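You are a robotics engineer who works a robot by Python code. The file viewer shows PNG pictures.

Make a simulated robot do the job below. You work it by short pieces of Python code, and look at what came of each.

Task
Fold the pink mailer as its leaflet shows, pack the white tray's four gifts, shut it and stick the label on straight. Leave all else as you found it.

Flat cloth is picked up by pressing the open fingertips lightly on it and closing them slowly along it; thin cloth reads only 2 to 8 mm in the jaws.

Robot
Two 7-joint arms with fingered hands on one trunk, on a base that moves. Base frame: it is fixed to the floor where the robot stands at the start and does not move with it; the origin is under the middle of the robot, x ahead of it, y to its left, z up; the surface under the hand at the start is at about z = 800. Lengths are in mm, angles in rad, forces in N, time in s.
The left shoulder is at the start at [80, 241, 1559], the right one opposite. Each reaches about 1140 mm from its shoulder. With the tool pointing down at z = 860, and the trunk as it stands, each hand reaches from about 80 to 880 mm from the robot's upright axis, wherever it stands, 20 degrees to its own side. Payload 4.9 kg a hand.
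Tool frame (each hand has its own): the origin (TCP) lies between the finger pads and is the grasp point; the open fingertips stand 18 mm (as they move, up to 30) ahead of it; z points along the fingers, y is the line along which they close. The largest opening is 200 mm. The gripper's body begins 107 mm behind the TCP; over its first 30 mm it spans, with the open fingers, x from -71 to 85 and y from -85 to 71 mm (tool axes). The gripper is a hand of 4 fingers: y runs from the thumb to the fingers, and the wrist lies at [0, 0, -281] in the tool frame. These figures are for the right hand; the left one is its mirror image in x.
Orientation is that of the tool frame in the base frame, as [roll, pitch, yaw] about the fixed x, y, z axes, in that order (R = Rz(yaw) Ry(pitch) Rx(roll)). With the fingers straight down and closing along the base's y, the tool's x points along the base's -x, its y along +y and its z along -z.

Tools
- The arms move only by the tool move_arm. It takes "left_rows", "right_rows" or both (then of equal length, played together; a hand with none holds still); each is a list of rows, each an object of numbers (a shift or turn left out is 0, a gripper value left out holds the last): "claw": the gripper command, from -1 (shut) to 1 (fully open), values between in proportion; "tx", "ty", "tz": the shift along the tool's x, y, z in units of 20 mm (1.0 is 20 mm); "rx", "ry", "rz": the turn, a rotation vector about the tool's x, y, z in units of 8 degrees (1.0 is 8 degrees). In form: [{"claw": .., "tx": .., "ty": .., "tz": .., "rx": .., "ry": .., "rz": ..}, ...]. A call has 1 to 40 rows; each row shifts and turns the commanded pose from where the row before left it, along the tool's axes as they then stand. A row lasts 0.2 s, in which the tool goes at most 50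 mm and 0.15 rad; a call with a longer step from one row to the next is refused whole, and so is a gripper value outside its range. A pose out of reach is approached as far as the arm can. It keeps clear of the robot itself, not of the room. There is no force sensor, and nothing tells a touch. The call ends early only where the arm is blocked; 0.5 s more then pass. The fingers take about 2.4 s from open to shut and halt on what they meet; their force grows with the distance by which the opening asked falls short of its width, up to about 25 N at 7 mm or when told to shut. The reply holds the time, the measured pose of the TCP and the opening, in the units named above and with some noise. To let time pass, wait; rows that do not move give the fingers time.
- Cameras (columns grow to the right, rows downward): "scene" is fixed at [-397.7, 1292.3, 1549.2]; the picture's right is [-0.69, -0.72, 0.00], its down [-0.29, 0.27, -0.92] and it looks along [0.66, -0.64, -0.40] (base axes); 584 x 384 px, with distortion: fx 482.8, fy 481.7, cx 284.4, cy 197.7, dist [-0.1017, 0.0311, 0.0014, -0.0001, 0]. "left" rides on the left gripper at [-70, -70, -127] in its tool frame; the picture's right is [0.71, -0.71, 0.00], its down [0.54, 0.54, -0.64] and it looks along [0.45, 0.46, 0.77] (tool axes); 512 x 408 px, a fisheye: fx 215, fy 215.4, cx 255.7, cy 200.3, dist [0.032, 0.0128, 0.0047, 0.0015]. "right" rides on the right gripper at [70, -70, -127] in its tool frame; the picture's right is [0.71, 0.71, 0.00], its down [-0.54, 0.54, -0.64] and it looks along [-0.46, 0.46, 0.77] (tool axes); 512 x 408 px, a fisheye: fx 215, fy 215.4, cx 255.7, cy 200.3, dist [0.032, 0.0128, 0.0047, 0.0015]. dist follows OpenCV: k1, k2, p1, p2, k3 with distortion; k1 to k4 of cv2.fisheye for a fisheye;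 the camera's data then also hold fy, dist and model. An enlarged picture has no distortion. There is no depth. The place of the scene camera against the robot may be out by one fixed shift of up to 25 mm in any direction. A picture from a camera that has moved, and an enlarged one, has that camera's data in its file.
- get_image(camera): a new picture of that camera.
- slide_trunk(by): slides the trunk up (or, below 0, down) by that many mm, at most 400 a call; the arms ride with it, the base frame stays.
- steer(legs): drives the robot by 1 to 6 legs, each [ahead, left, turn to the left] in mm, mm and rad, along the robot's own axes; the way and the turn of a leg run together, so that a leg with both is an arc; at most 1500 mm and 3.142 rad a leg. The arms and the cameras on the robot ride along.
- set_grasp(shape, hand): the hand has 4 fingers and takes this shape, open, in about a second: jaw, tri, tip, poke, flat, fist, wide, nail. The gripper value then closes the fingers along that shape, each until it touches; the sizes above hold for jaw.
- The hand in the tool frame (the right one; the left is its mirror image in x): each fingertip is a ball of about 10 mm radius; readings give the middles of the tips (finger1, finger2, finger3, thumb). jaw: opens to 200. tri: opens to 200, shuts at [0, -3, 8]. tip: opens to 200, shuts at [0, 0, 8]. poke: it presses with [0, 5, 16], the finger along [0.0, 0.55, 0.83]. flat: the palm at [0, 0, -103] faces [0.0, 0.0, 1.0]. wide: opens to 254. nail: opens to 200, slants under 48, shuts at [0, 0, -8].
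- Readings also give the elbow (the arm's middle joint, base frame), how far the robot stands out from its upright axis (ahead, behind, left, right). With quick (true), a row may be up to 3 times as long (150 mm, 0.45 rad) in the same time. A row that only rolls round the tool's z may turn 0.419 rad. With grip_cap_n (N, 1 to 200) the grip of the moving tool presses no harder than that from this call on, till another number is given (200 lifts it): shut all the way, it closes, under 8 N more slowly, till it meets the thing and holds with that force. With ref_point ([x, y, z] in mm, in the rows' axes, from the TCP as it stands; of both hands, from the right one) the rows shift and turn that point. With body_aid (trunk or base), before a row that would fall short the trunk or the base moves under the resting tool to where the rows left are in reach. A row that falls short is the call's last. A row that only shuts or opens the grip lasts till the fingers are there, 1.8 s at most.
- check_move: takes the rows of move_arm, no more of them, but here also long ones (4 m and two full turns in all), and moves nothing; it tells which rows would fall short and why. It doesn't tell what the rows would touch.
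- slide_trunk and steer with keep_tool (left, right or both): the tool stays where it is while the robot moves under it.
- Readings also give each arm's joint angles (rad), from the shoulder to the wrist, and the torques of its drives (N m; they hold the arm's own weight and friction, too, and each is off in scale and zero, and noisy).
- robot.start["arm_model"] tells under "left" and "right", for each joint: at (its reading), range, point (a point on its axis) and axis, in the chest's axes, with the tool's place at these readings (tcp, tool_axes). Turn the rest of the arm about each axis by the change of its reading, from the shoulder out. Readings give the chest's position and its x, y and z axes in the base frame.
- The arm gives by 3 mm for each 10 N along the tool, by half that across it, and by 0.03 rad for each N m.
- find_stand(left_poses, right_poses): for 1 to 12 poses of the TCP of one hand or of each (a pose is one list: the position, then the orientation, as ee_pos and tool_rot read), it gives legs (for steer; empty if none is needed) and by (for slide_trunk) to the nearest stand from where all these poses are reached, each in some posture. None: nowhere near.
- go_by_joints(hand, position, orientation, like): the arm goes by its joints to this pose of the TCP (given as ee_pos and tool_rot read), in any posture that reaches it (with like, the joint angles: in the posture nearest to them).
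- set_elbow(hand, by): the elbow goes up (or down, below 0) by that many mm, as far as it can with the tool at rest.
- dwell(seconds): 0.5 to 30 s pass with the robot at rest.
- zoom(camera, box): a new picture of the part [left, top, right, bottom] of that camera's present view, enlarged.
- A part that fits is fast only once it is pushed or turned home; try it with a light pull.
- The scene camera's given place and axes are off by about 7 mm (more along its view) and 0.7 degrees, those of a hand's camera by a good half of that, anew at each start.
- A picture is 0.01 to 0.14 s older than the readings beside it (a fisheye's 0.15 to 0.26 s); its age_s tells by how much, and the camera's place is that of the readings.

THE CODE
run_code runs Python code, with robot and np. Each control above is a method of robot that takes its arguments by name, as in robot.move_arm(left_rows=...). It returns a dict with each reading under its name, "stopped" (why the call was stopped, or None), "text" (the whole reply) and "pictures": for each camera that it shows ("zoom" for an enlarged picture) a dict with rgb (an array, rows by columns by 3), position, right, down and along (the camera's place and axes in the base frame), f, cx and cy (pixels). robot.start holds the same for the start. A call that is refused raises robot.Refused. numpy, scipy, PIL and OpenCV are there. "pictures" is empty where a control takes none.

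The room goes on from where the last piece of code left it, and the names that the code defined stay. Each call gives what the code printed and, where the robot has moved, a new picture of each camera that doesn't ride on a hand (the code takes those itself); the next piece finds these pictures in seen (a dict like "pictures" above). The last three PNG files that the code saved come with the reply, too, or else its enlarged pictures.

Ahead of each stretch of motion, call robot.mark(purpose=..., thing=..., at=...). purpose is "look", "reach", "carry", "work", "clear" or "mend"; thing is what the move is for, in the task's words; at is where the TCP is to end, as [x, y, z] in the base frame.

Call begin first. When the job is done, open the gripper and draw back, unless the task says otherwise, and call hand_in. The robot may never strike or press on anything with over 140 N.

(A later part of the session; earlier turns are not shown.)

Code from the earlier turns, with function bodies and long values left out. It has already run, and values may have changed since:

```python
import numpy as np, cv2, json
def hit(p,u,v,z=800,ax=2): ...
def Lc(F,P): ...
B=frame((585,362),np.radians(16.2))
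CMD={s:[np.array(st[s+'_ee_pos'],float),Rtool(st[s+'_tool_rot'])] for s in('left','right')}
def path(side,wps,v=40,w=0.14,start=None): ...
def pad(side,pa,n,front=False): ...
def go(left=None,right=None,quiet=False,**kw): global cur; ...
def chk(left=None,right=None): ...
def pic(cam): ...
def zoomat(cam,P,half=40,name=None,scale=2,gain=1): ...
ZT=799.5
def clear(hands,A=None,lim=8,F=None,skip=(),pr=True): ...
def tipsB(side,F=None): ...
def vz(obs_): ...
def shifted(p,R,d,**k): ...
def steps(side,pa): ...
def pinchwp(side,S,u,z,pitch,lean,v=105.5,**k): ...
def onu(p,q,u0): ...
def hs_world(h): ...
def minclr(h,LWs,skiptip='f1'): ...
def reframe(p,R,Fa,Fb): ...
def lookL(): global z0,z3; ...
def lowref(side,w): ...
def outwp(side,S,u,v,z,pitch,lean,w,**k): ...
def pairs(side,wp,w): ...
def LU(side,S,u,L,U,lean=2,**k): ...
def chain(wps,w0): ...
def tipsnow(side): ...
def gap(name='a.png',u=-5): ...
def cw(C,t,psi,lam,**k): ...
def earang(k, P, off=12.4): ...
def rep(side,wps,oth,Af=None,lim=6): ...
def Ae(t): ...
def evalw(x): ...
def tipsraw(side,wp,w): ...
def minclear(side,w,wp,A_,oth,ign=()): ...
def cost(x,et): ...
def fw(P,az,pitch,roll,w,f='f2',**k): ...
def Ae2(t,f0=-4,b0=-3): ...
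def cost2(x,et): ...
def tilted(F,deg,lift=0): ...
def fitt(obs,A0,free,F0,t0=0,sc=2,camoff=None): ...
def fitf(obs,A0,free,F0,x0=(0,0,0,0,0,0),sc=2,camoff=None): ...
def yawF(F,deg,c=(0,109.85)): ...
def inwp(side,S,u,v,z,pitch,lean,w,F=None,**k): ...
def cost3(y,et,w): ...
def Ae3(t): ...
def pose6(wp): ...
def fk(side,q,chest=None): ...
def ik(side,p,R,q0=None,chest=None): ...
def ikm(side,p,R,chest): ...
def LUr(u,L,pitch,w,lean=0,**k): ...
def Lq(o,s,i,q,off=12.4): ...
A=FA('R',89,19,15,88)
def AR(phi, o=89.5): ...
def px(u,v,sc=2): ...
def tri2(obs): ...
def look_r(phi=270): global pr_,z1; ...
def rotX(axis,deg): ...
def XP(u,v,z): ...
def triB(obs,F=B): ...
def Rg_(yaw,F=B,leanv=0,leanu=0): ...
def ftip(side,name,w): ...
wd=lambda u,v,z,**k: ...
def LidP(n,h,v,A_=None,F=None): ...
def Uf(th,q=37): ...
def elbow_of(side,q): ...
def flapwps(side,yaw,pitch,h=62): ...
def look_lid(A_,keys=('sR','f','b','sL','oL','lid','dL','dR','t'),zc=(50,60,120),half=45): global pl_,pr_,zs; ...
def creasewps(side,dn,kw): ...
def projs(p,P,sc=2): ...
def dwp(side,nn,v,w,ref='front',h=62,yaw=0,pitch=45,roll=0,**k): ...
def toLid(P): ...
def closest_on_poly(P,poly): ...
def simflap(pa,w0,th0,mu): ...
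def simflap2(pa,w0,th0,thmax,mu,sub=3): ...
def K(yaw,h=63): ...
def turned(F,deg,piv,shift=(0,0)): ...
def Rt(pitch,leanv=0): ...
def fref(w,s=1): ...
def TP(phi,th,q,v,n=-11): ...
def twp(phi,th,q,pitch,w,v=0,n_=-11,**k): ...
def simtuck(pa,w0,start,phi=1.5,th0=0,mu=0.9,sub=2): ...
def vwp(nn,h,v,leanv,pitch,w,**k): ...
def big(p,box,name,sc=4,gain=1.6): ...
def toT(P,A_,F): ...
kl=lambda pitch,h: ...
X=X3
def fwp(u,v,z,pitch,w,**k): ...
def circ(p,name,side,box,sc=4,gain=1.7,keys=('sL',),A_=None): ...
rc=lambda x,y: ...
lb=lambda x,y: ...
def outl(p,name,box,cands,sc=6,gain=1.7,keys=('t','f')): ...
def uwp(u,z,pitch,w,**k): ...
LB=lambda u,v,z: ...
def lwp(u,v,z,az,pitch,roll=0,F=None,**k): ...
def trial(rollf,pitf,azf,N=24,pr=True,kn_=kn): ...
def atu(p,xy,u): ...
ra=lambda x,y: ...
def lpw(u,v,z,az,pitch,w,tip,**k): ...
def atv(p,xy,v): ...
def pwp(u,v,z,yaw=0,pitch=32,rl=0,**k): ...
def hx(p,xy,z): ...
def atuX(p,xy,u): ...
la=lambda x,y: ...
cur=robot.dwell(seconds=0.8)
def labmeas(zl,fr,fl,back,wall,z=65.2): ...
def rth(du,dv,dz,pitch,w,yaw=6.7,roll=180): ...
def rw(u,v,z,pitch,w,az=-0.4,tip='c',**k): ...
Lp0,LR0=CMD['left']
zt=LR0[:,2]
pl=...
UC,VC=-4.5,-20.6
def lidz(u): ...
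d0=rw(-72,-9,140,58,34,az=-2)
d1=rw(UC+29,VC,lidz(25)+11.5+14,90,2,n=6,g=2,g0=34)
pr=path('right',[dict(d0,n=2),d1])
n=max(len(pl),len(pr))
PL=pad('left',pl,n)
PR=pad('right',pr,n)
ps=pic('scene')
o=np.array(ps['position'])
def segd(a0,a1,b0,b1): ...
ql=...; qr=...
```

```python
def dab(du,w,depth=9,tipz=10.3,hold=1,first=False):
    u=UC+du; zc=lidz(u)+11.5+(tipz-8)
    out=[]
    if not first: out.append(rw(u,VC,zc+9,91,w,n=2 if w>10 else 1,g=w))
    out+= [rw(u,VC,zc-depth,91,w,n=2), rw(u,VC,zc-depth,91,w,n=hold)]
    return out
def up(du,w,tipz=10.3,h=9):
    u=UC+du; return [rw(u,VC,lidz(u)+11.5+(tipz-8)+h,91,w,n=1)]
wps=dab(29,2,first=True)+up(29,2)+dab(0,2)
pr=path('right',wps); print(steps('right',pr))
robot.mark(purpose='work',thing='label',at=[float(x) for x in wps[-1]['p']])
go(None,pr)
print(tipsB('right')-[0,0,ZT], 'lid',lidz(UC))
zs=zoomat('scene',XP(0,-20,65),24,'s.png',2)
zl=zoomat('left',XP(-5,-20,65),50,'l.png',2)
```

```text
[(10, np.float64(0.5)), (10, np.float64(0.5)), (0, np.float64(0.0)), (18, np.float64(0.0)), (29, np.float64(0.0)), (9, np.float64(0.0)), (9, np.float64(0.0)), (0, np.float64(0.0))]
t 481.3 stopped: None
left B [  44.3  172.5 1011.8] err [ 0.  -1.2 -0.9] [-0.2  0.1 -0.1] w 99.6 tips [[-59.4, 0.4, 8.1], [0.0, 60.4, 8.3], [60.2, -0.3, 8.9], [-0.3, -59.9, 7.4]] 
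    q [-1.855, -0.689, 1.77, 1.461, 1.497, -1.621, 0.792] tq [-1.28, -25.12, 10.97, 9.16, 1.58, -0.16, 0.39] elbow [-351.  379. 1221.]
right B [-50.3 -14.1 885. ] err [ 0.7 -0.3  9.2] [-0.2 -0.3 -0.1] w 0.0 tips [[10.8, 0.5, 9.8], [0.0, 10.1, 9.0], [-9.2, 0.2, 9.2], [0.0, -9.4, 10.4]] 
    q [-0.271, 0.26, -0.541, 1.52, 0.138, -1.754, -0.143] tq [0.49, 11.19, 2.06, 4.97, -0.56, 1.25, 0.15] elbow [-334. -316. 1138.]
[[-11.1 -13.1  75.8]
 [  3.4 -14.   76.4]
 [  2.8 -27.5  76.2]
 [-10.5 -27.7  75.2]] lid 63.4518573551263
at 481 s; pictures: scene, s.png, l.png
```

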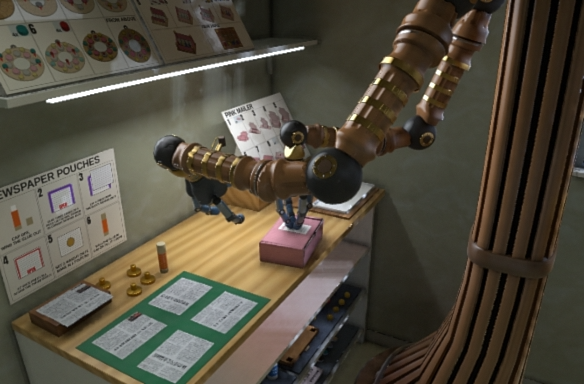

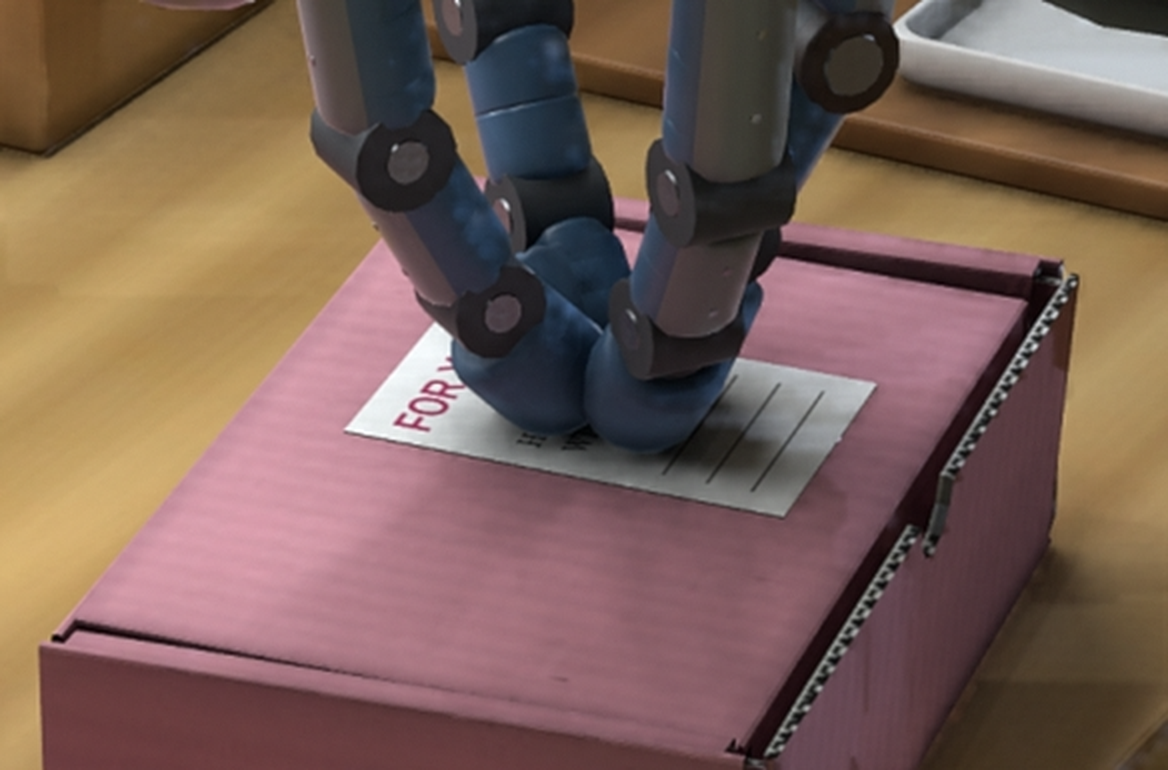

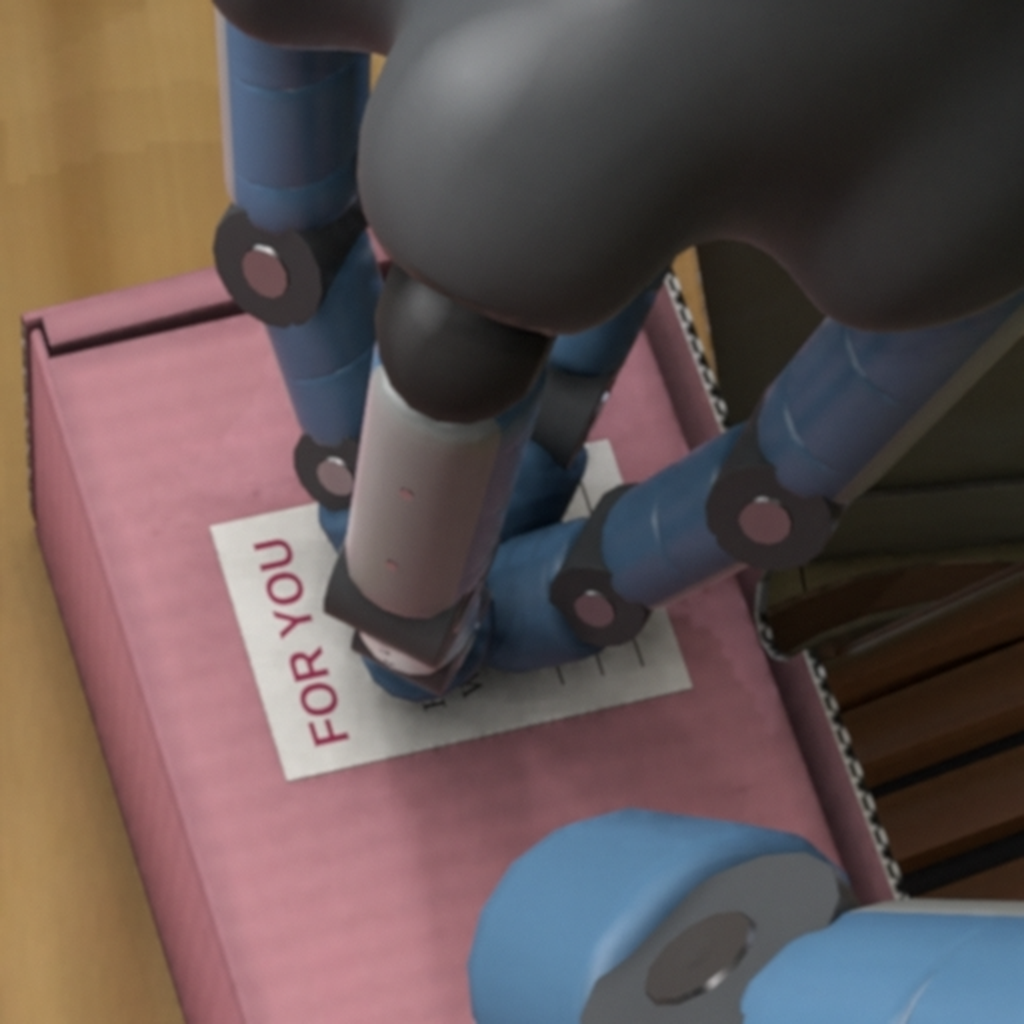

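```python
def dab2(du,w,depth=9,tipz=8,n0=1):
    u=UC+du; zc=lidz(u)+12.3+(tipz-8)
    return [rw(u,VC,zc+8,91,w,n=n0,g=w), rw(u,VC,zc-depth,91,w,n=2), rw(u,VC,zc-depth,91,w,n=1)]
def up2(du,w,tipz=8):
    u=UC+du; return [rw(u,VC,lidz(u)+12.3+(tipz-8)+8,91,w,n=1)]
wps=up2(0,2,9.7)+dab2(-29,2,tipz=9.7,depth=8.5)+up2(-29,2,9.7)+dab2(-15,47,n0=4,depth=10)
pr=path('right',wps); print(steps('right',pr))
robot.mark(purpose='work',thing='label',at=[float(x) for x in wps[-1]['p']])
go(None,pr)
print(tipsB('right')-[0,0,ZT], 'lid',lidz(UC-15))
zs=zoomat('scene',XP(0,-20,65),24,'s.png',2)
zr=zoomat('right',XP(-20,-20,65),70,'r.png',2)
```

```text
[(17, np.float64(0.0)), (29, np.float64(0.0)), (8, np.float64(0.0)), (8, np.float64(0.0)), (0, np.float64(0.0)), (16, np.float64(0.0)), (4, np.float64(0.0)), (4, np.float64(0.0)), (4, np.float64(0.0)), (4, np.float64(0.0)), (9, np.float64(0.0)), (9, np.float64(0.0)), (0, np.float64(0.0))]
t 484.1 stopped: None
left B [  44.3  172.8 1011.8] err [-0.  -0.9 -0.9] [-0.2  0.1 -0.1] w 99.6 tips [[-59.4, 0.4, 8.1], [0.0, 60.4, 8.3], [60.2, -0.3, 8.9], [-0.3, -59.9, 7.4]] 
    q [-1.855, -0.689, 1.77, 1.463, 1.496, -1.623, 0.794] tq [-1.04, -25.1, 11.28, 9.19, 1.56, -0.13, 0.35] elbow [-351.  379. 1221.]
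right B [-64.4 -16.4 880.7] err [1.4 0.2 7.9] [-0.1 -1.  -0. ] w 47.9 tips [[32.8, 0.3, 8.2], [1.0, 31.9, 7.1], [-31.6, -1.1, 7.2], [0.5, -32.7, 7.1]] 
    q [-0.269, 0.222, -0.543, 1.56, 0.113, -1.751, -0.145] tq [0.87, 7.26, 1.11, 4.51, -0.34, -0.35, 0.21] elbow [-351. -317. 1132.]
[[-40.8   2.8  72.9]
 [  4.    2.4  74. ]
 [  3.4 -44.   74.1]
 [-41.6 -43.3  74.2]] lid 63.05066864784546
at 484 s; pictures: scene, s.png, r.png
```

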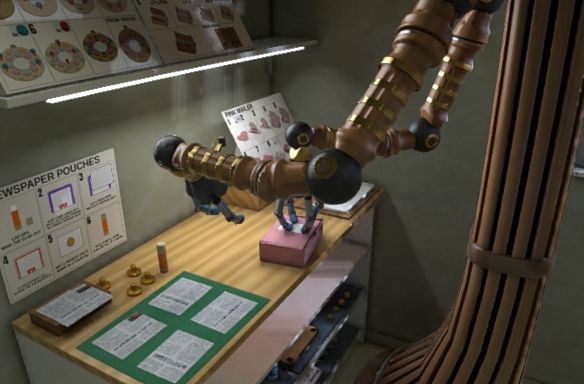

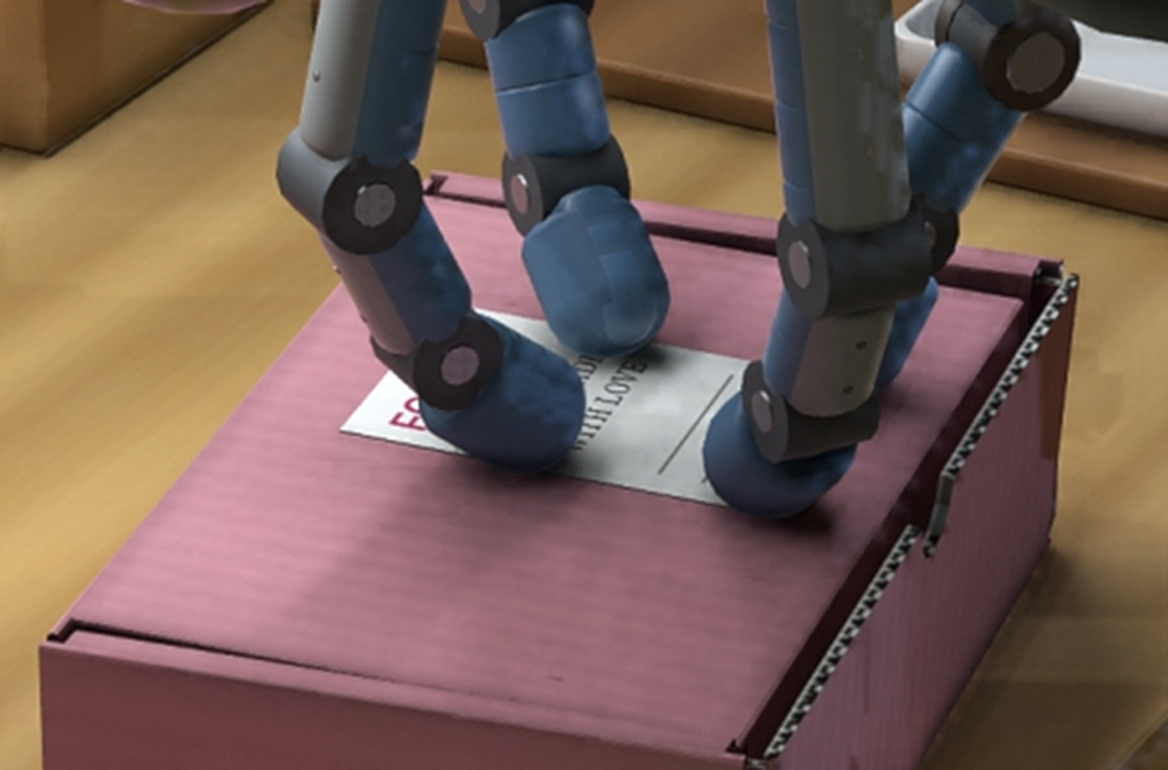

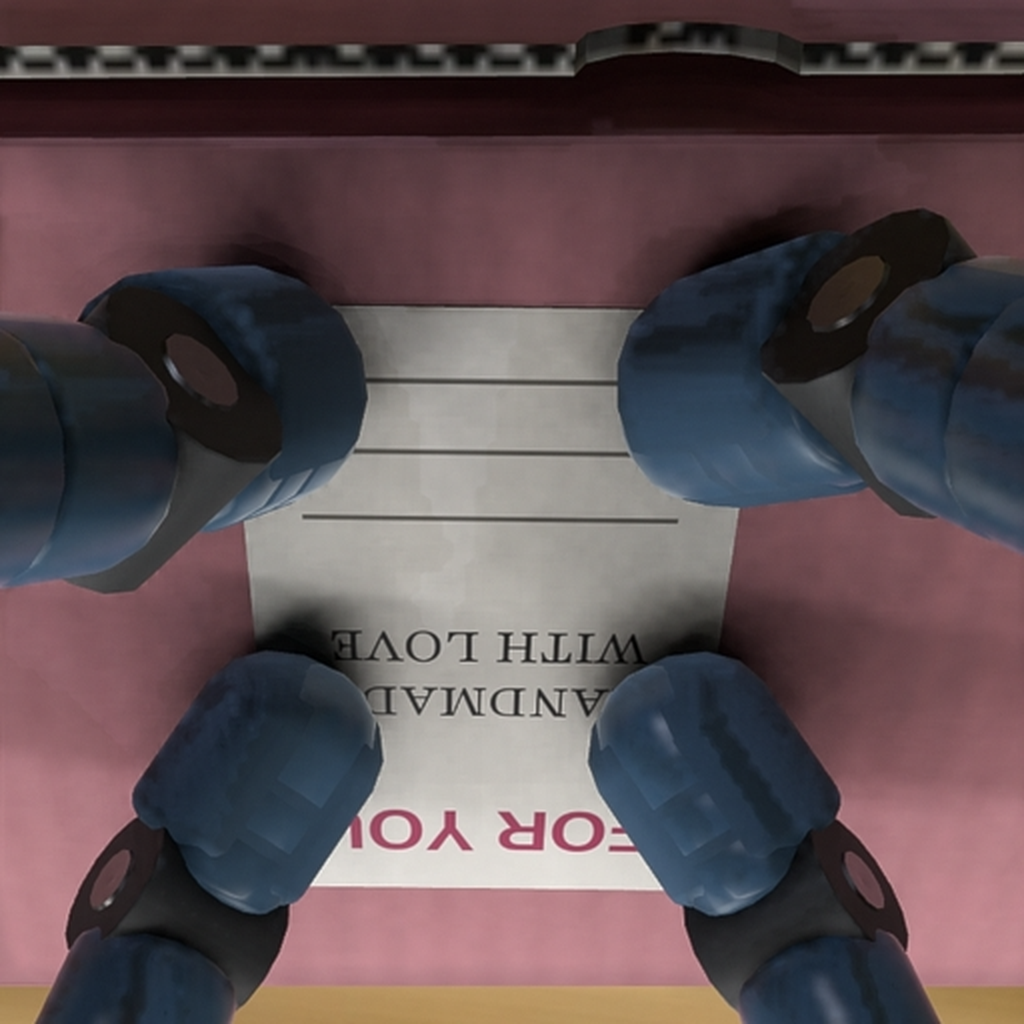

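```python
wps=up2(-15,47)+[dab2(0,47)[0]]
pr=path('right',wps)
robot.mark(purpose='work',thing='label',at=[float(x) for x in wps[-1]['p']])
go(None,pr)
zs=zoomat('scene',XP(0,-20,65),24,'s.png',2)
zr=zoomat('right',XP(-50,-10,65),110,'r.png',2)
zl=zoomat('left',XP(-5,30,65),75,'l.png',2)
```

```text
t 485.0 stopped: None
left B [  45.4  174.6 1012.5] err [ 1.1  0.9 -0.2] [-0.2  0.1 -0.1] w 99.6 tips [[-59.4, 0.4, 8.1], [0.0, 60.4, 8.3], [60.2, -0.3, 8.9], [-0.3, -59.9, 7.4]] 
    q [-1.85, -0.689, 1.768, 1.47, 1.496, -1.625, 0.798] tq [-0.94, -24.37, 10.33, 9.71, 1.48, -0.26, 0.37] elbow [-352.  378. 1222.]
right B [-51.9 -13.9 889.2] err [-0.9 -0.1 -2.1] [-0.4  0.1  0.1] w 46.3 tips [[32.8, 0.3, 8.2], [-0.3, 33.8, 9.7], [-34.2, 1.5, 8.8], [0.5, -32.7, 7.1]] 
    q [-0.274, 0.257, -0.536, 1.539, 0.138, -1.777, -0.145] tq [1.06, 20.36, 3.42, 15.01, -0.76, -0.28, 0.13] elbow [-339. -312. 1134.]
at 485 s; pictures: scene, s.png, r.png, l.png
```

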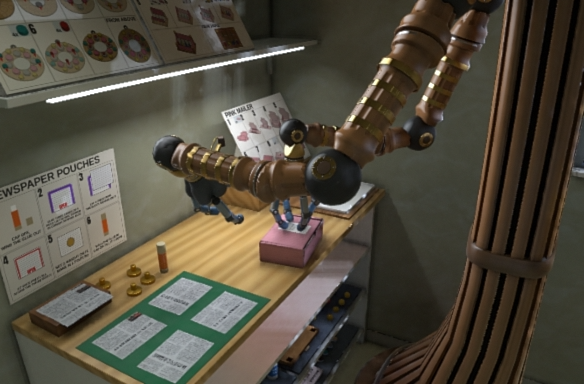

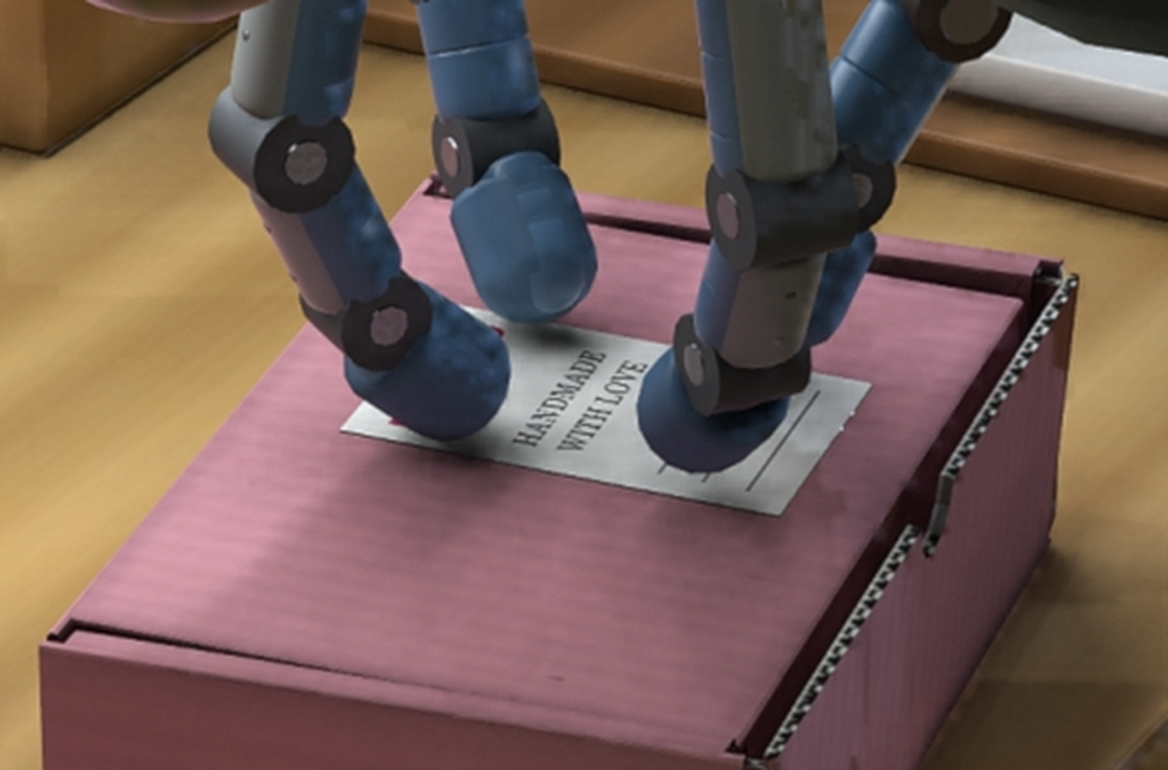

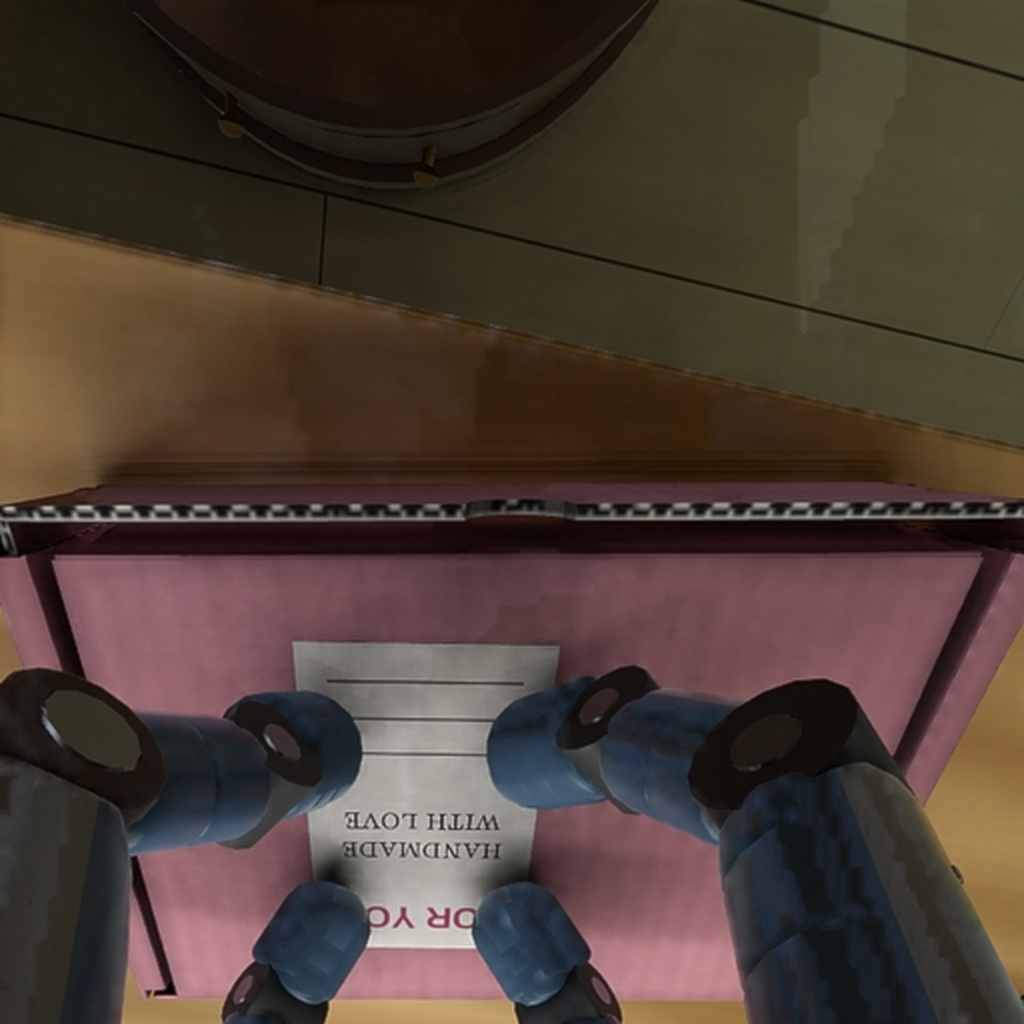

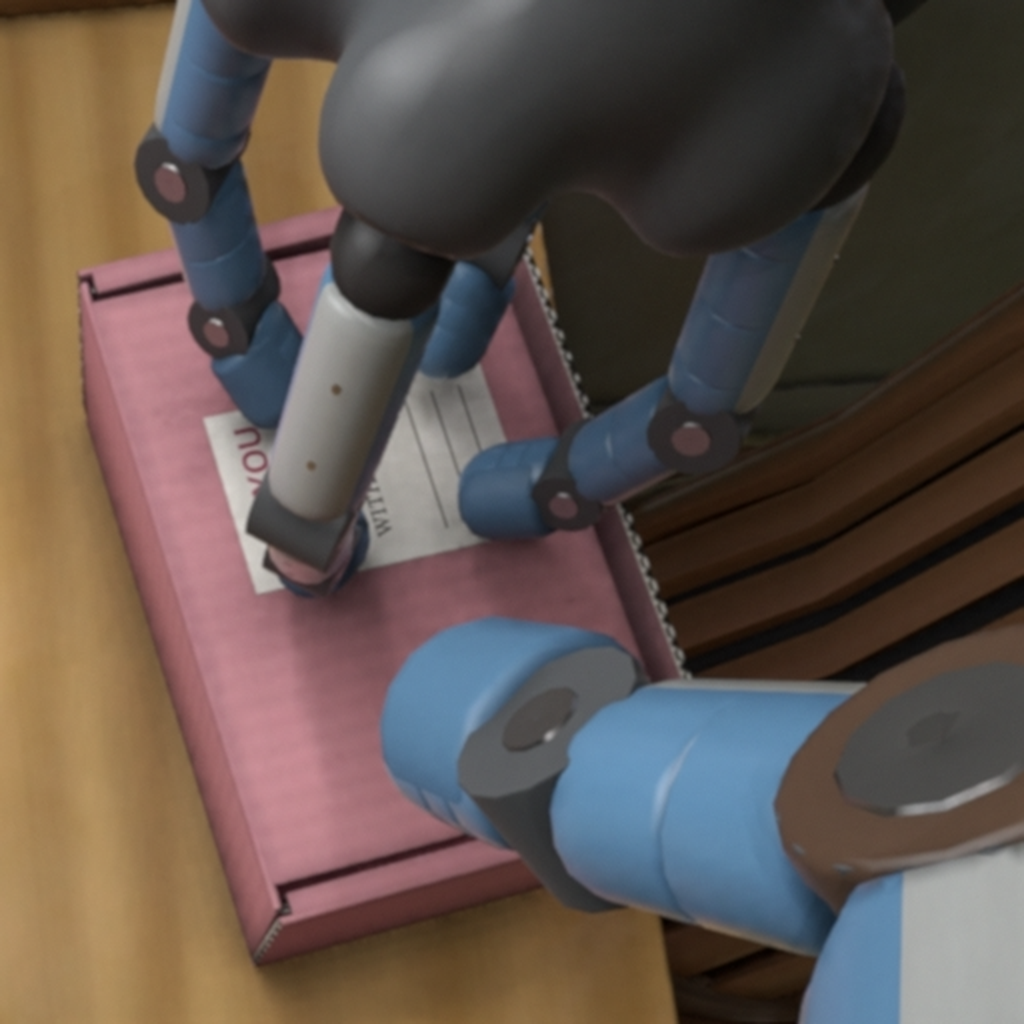

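```python
print(A)
for k,(xy,z) in dict(fb_R=((100,487),0),fb_m=((520,484),0),fb_L=((897,484),0),ft_R=((10,507),65),ft_m=((440,504),65),ft_L=((1010,503),65),lid_R=((53,560),62),lid_L=((981,557),62),lab_R=((293,642),62.6),lab_L=((559,646),62.6),back_R=((160,997),65.3),back_m=((700,999),65.3)).items():
    print(k,hx(zr,xy,z))
print(Lc(X,np.array(zr['position']))-[0,0,ZT], Lc(X,np.array(zl['position']))-[0,0,ZT], Lc(X,np.array(zs['position']))-[0,0,ZT])
z1=zoomat('scene',XP(0,105,35),16,'s.png',2,gain=1.3)
z2=zoomat('left',XP(65,105,40),25,'l.png',2)
z3=zoomat('right',XP(-70,-100,55),30,'r.png',2,gain=1.6)
```

```text
{'f': 86, 'eFL': 90, 'eFR': 90, 'b': 85.5, 'lid': 94.5, 'eBL': 90, 'eBR': 90, 'oL': 90, 'sL': 90, 'iL': 90, 'dL': 100, 'dR': 93, 'oR': 90, 'sR': 90, 'iR': 90, 't': 86}
fb_R [ -70.9 -109.5    0. ]
fb_m [-71.   6.   0.]
fb_L [-70.5 108.6   0. ]
ft_R [ -76.7 -102.4   65. ]
ft_m [-76.8 -17.7  65. ]
ft_L [-76.5  93.1  65. ]
lid_R [-66.4 -98.5  62. ]
lid_L [-66.2  94.6  62. ]
lab_R [-49.5 -49.9  62.6]
lab_L [-48.4   9.6  62.6]
back_R [  62.8 -105.2   65.3]
back_m [63.3 68.8 65.3]
[-101.74244267  -22.27172747  219.23741403] [131.57551485 166.64827434 368.66282296] [-421.13571425 1266.83166041  741.47656687]
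at 485 s; pictures: s.png, l.png, r.png
```

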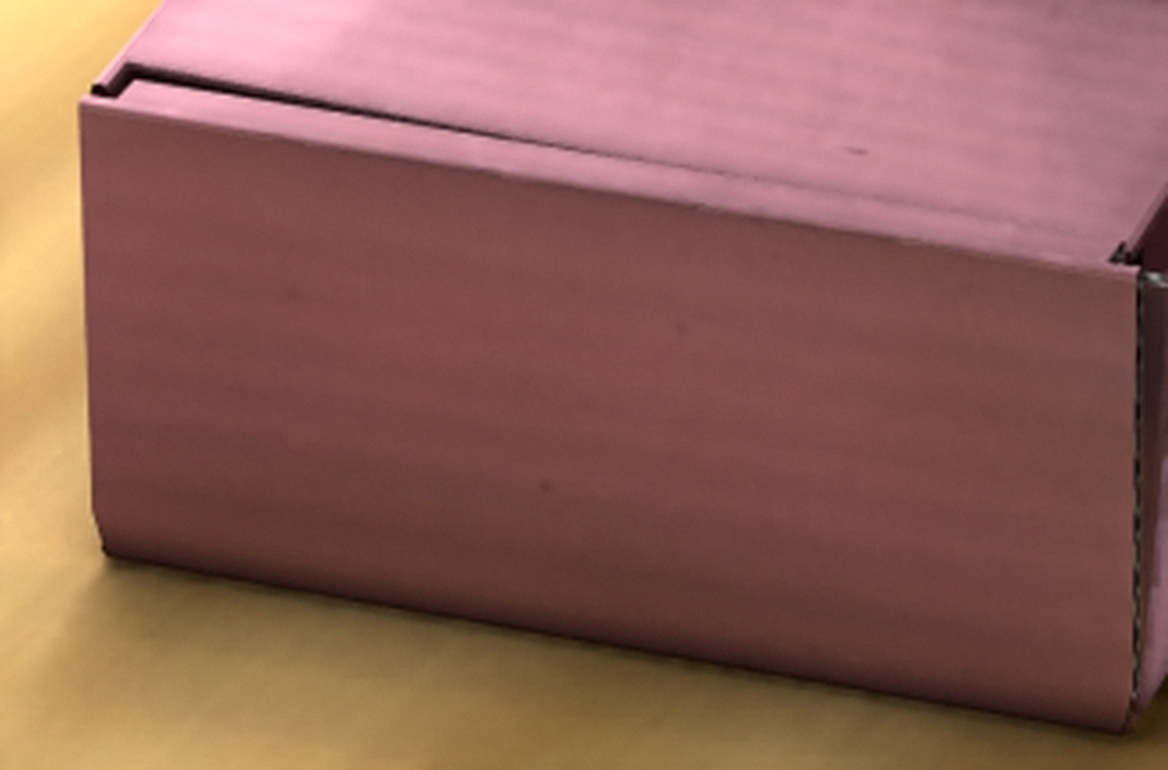

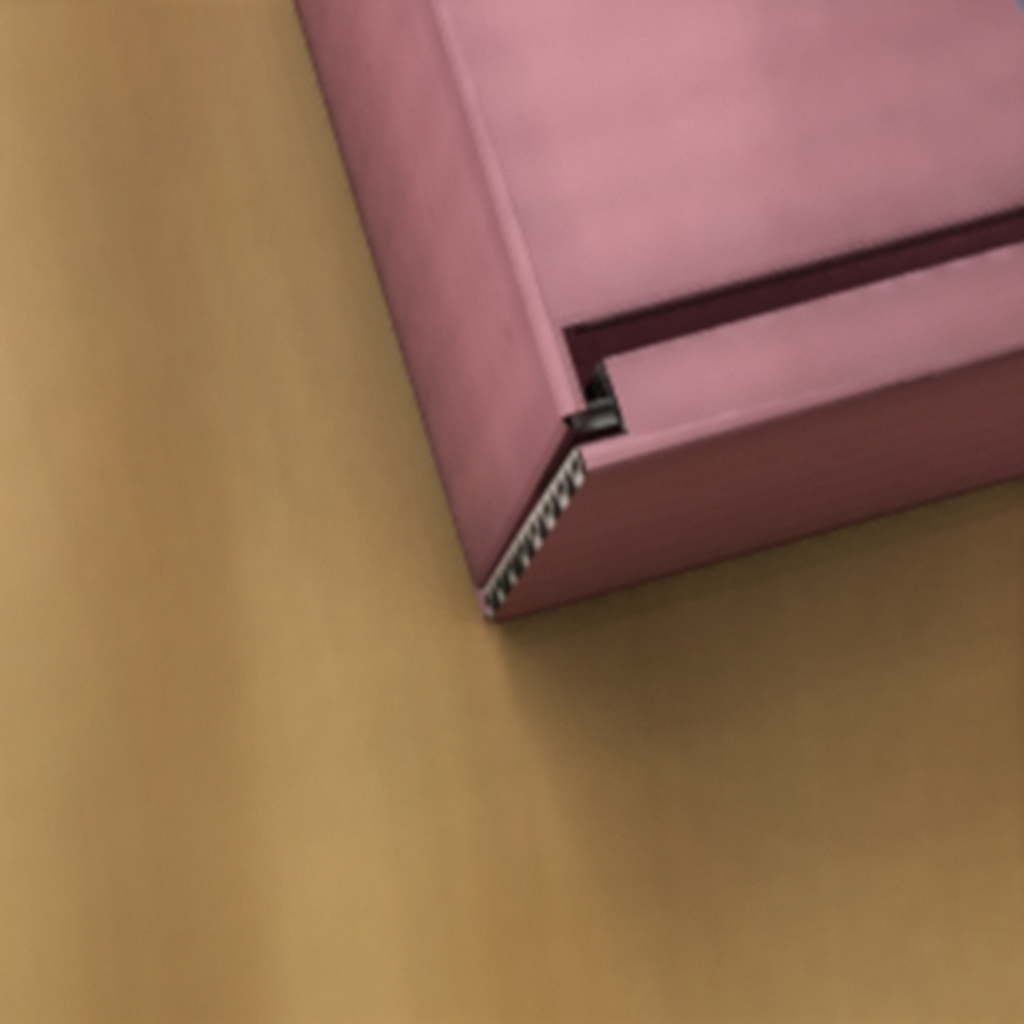

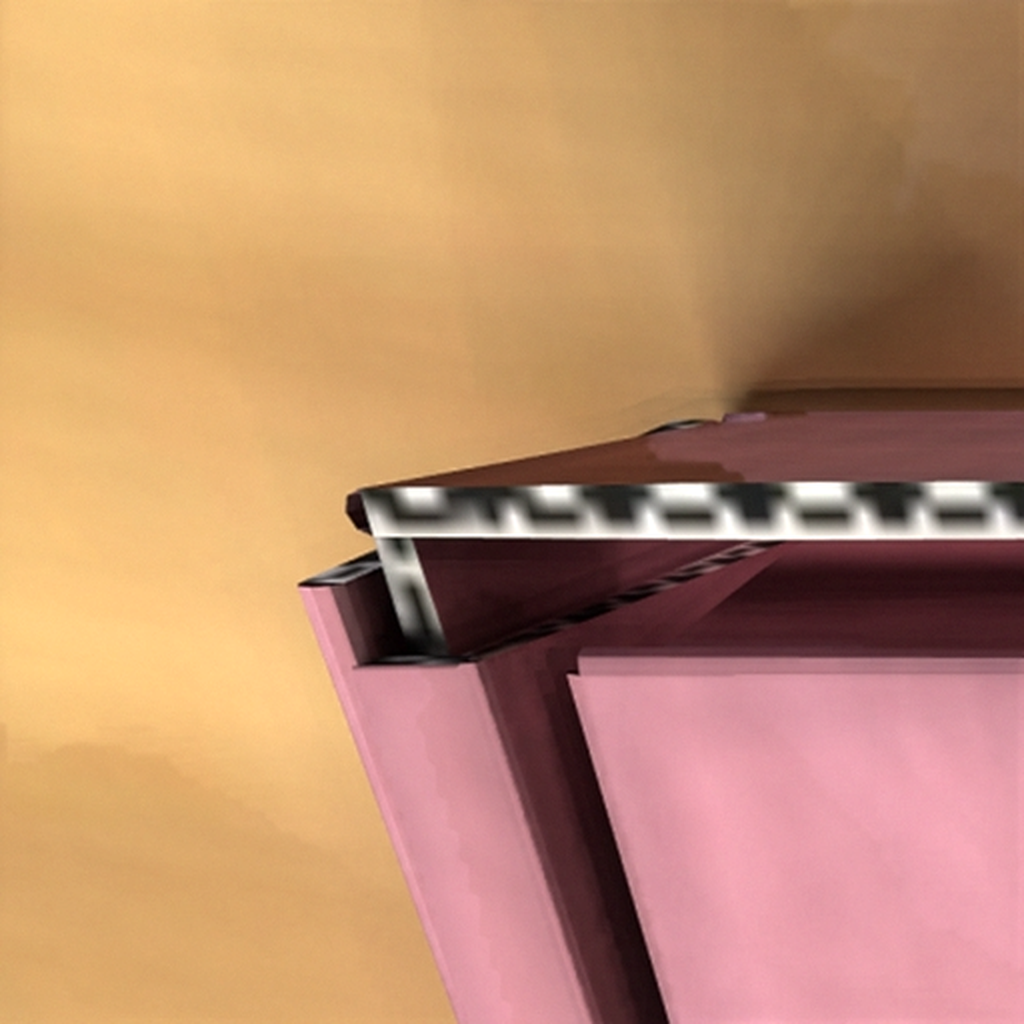

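```python
wps=dab2(1,47,depth=10)[1:]+up2(1,47)+dab2(16,47,depth=10)
pr=path('right',wps); print(steps('right',pr))
robot.mark(purpose='work',thing='label',at=[float(x) for x in wps[-1]['p']])
go(None,pr)
print(tipsB('right')-[0,0,ZT], 'lid',lidz(UC+15))
zs=zoomat('scene',XP(0,-20,65),24,'s.png',2)
zr=zoomat('right',XP(0,-20,65),70,'r.png',2)
```

```text
[(9, np.float64(0.0)), (9, np.float64(0.0)), (0, np.float64(0.0)), (18, np.float64(0.0)), (15, np.float64(0.0)), (9, np.float64(0.0)), (9, np.float64(0.0)), (0, np.float64(0.0))]
t 487.1 stopped: None
left B [  45.   174.2 1012.1] err [ 0.7  0.5 -0.6] [-0.2  0.1 -0.1] w 99.6 tips [[-59.4, 0.4, 8.1], [0.0, 60.4, 8.3], [60.2, -0.3, 8.9], [-0.3, -59.9, 7.4]] 
    q [-1.855, -0.689, 1.77, 1.463, 1.497, -1.623, 0.794] tq [-0.5, -24.99, 10.59, 10.0, 1.5, -0.29, 0.47] elbow [-351.  376. 1220.]
right B [-30.7  -9.2 883.4] err [4.7 1.6 9.7] [-0.1 -1.1 -0.1] w 48.0 tips [[32.8, 0.3, 8.2], [0.9, 32.2, 6.7], [-33.2, -0.7, 7.1], [0.5, -32.7, 7.1]] 
    q [-0.279, 0.29, -0.529, 1.478, 0.14, -1.728, -0.152] tq [-1.29, 6.82, 0.91, 3.07, 0.26, -0.6, 0.26] elbow [-326. -310. 1141.]
[[ -6.3   3.7  75.5]
 [ 38.8   3.3  77.1]
 [ 39.3 -44.1  77. ]
 [ -7.1 -42.5  76.9]] lid 63.85304606240713
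at 487 s; pictures: scene, s.png, r.png
```

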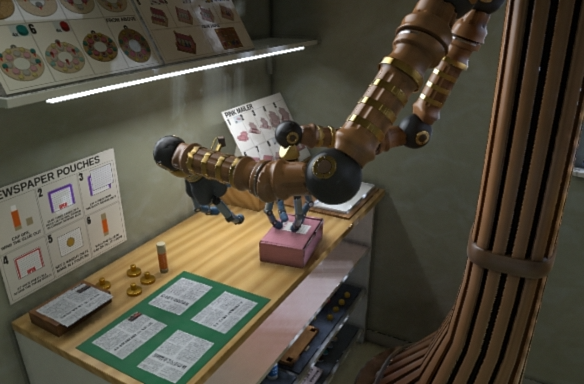

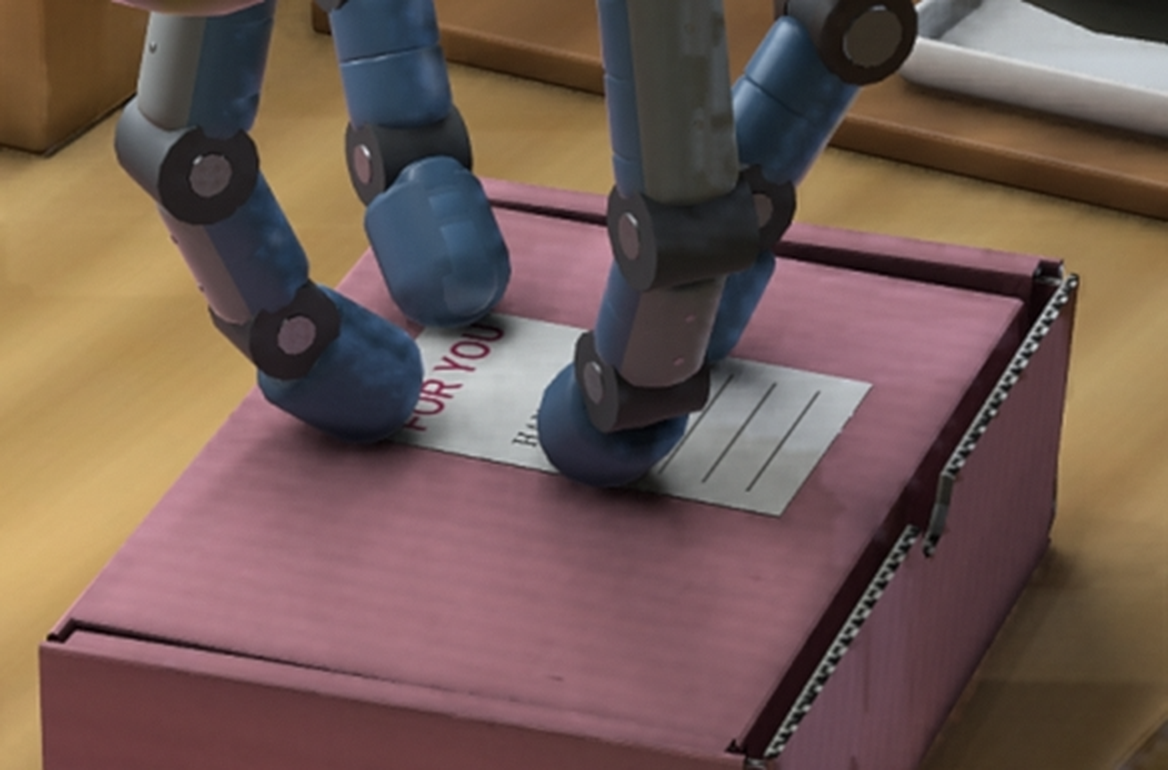

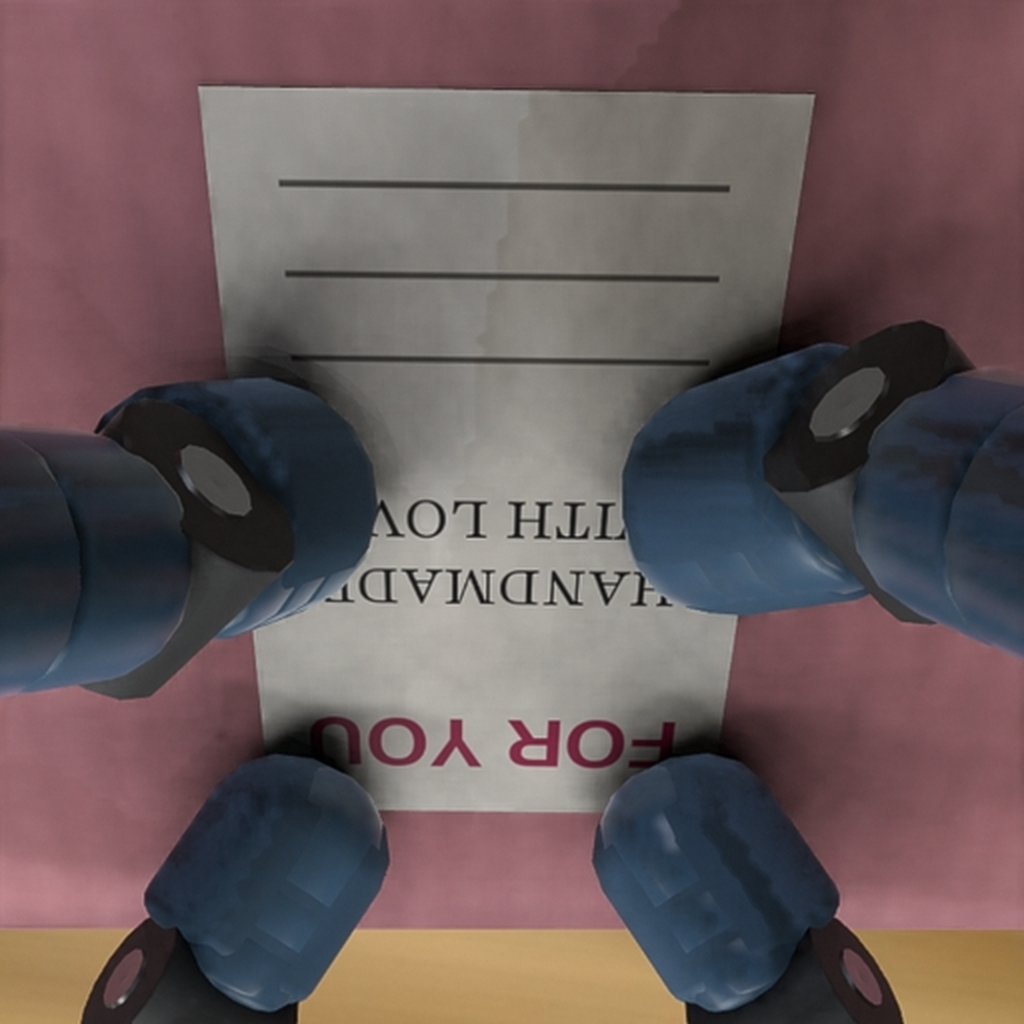

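```python
e=rw(-110,-110,240,72,100,az=12,n=6,g=100,g0=47)
wps=[rw(UC+16,VC,100,91,47,n=1), e]
pr=path('right',wps); print(steps('right',pr)); chk(None,pr)
robot.mark(purpose='clear',thing='label',at=[float(x) for x in e['p']])
go(None,pr)
zs=zoomat('scene',XP(0,0,45),32,'s.png',2)
zr=zoomat('right',XP(0,0,55),75,'r.png',2)
zl=zoomat('left',XP(0,0,55),62,'l.png',2)
```

```text
[(34, np.float64(0.0)), (35, np.float64(3.8)), (35, np.float64(3.8)), (35, np.float64(3.8)), (35, np.float64(3.8)), (35, np.float64(3.8)), (35, np.float64(3.8))]
every row is in reach
right fingertips at the last pose, as now bent (base frame): [[454.0, 212.0, 1031.0], [488.0, 238.0, 1046.0], [518.0, 202.0, 1046.0], [484.0, 175.0, 1031.0]]
t 489.0 stopped: None
left B [  45.1  174.3 1012.4] err [ 0.9  0.6 -0.3] [-0.2  0.1 -0.1] w 99.6 tips [[-59.4, 0.4, 8.1], [0.0, 60.4, 8.3], [60.2, -0.3, 8.9], [-0.3, -59.9, 7.4]] 
    q [-1.857, -0.691, 1.772, 1.461, 1.497, -1.623, 0.794] tq [-1.51, -25.69, 11.36, 9.16, 1.51, -0.07, 0.39] elbow [-351.  377. 1221.]
right B [-139.8 -120.3 1046.4] err [ 0.9  1.8 -0.7] [-0.3  0.   0.1] w 97.8 tips [[58.7, 0.3, 8.8], [-0.3, 58.9, 8.1], [-58.9, 0.4, 9.4], [-0.1, -60.8, 9.3]] 
    q [-0.164, -0.183, -0.49, 2.342, -0.168, -1.869, -0.623] tq [0.28, 6.58, -0.45, 14.35, -0.76, 0.46, 0.11] elbow [-520. -362. 1113.]
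at 489 s; pictures: scene, s.png, r.png, l.png
```

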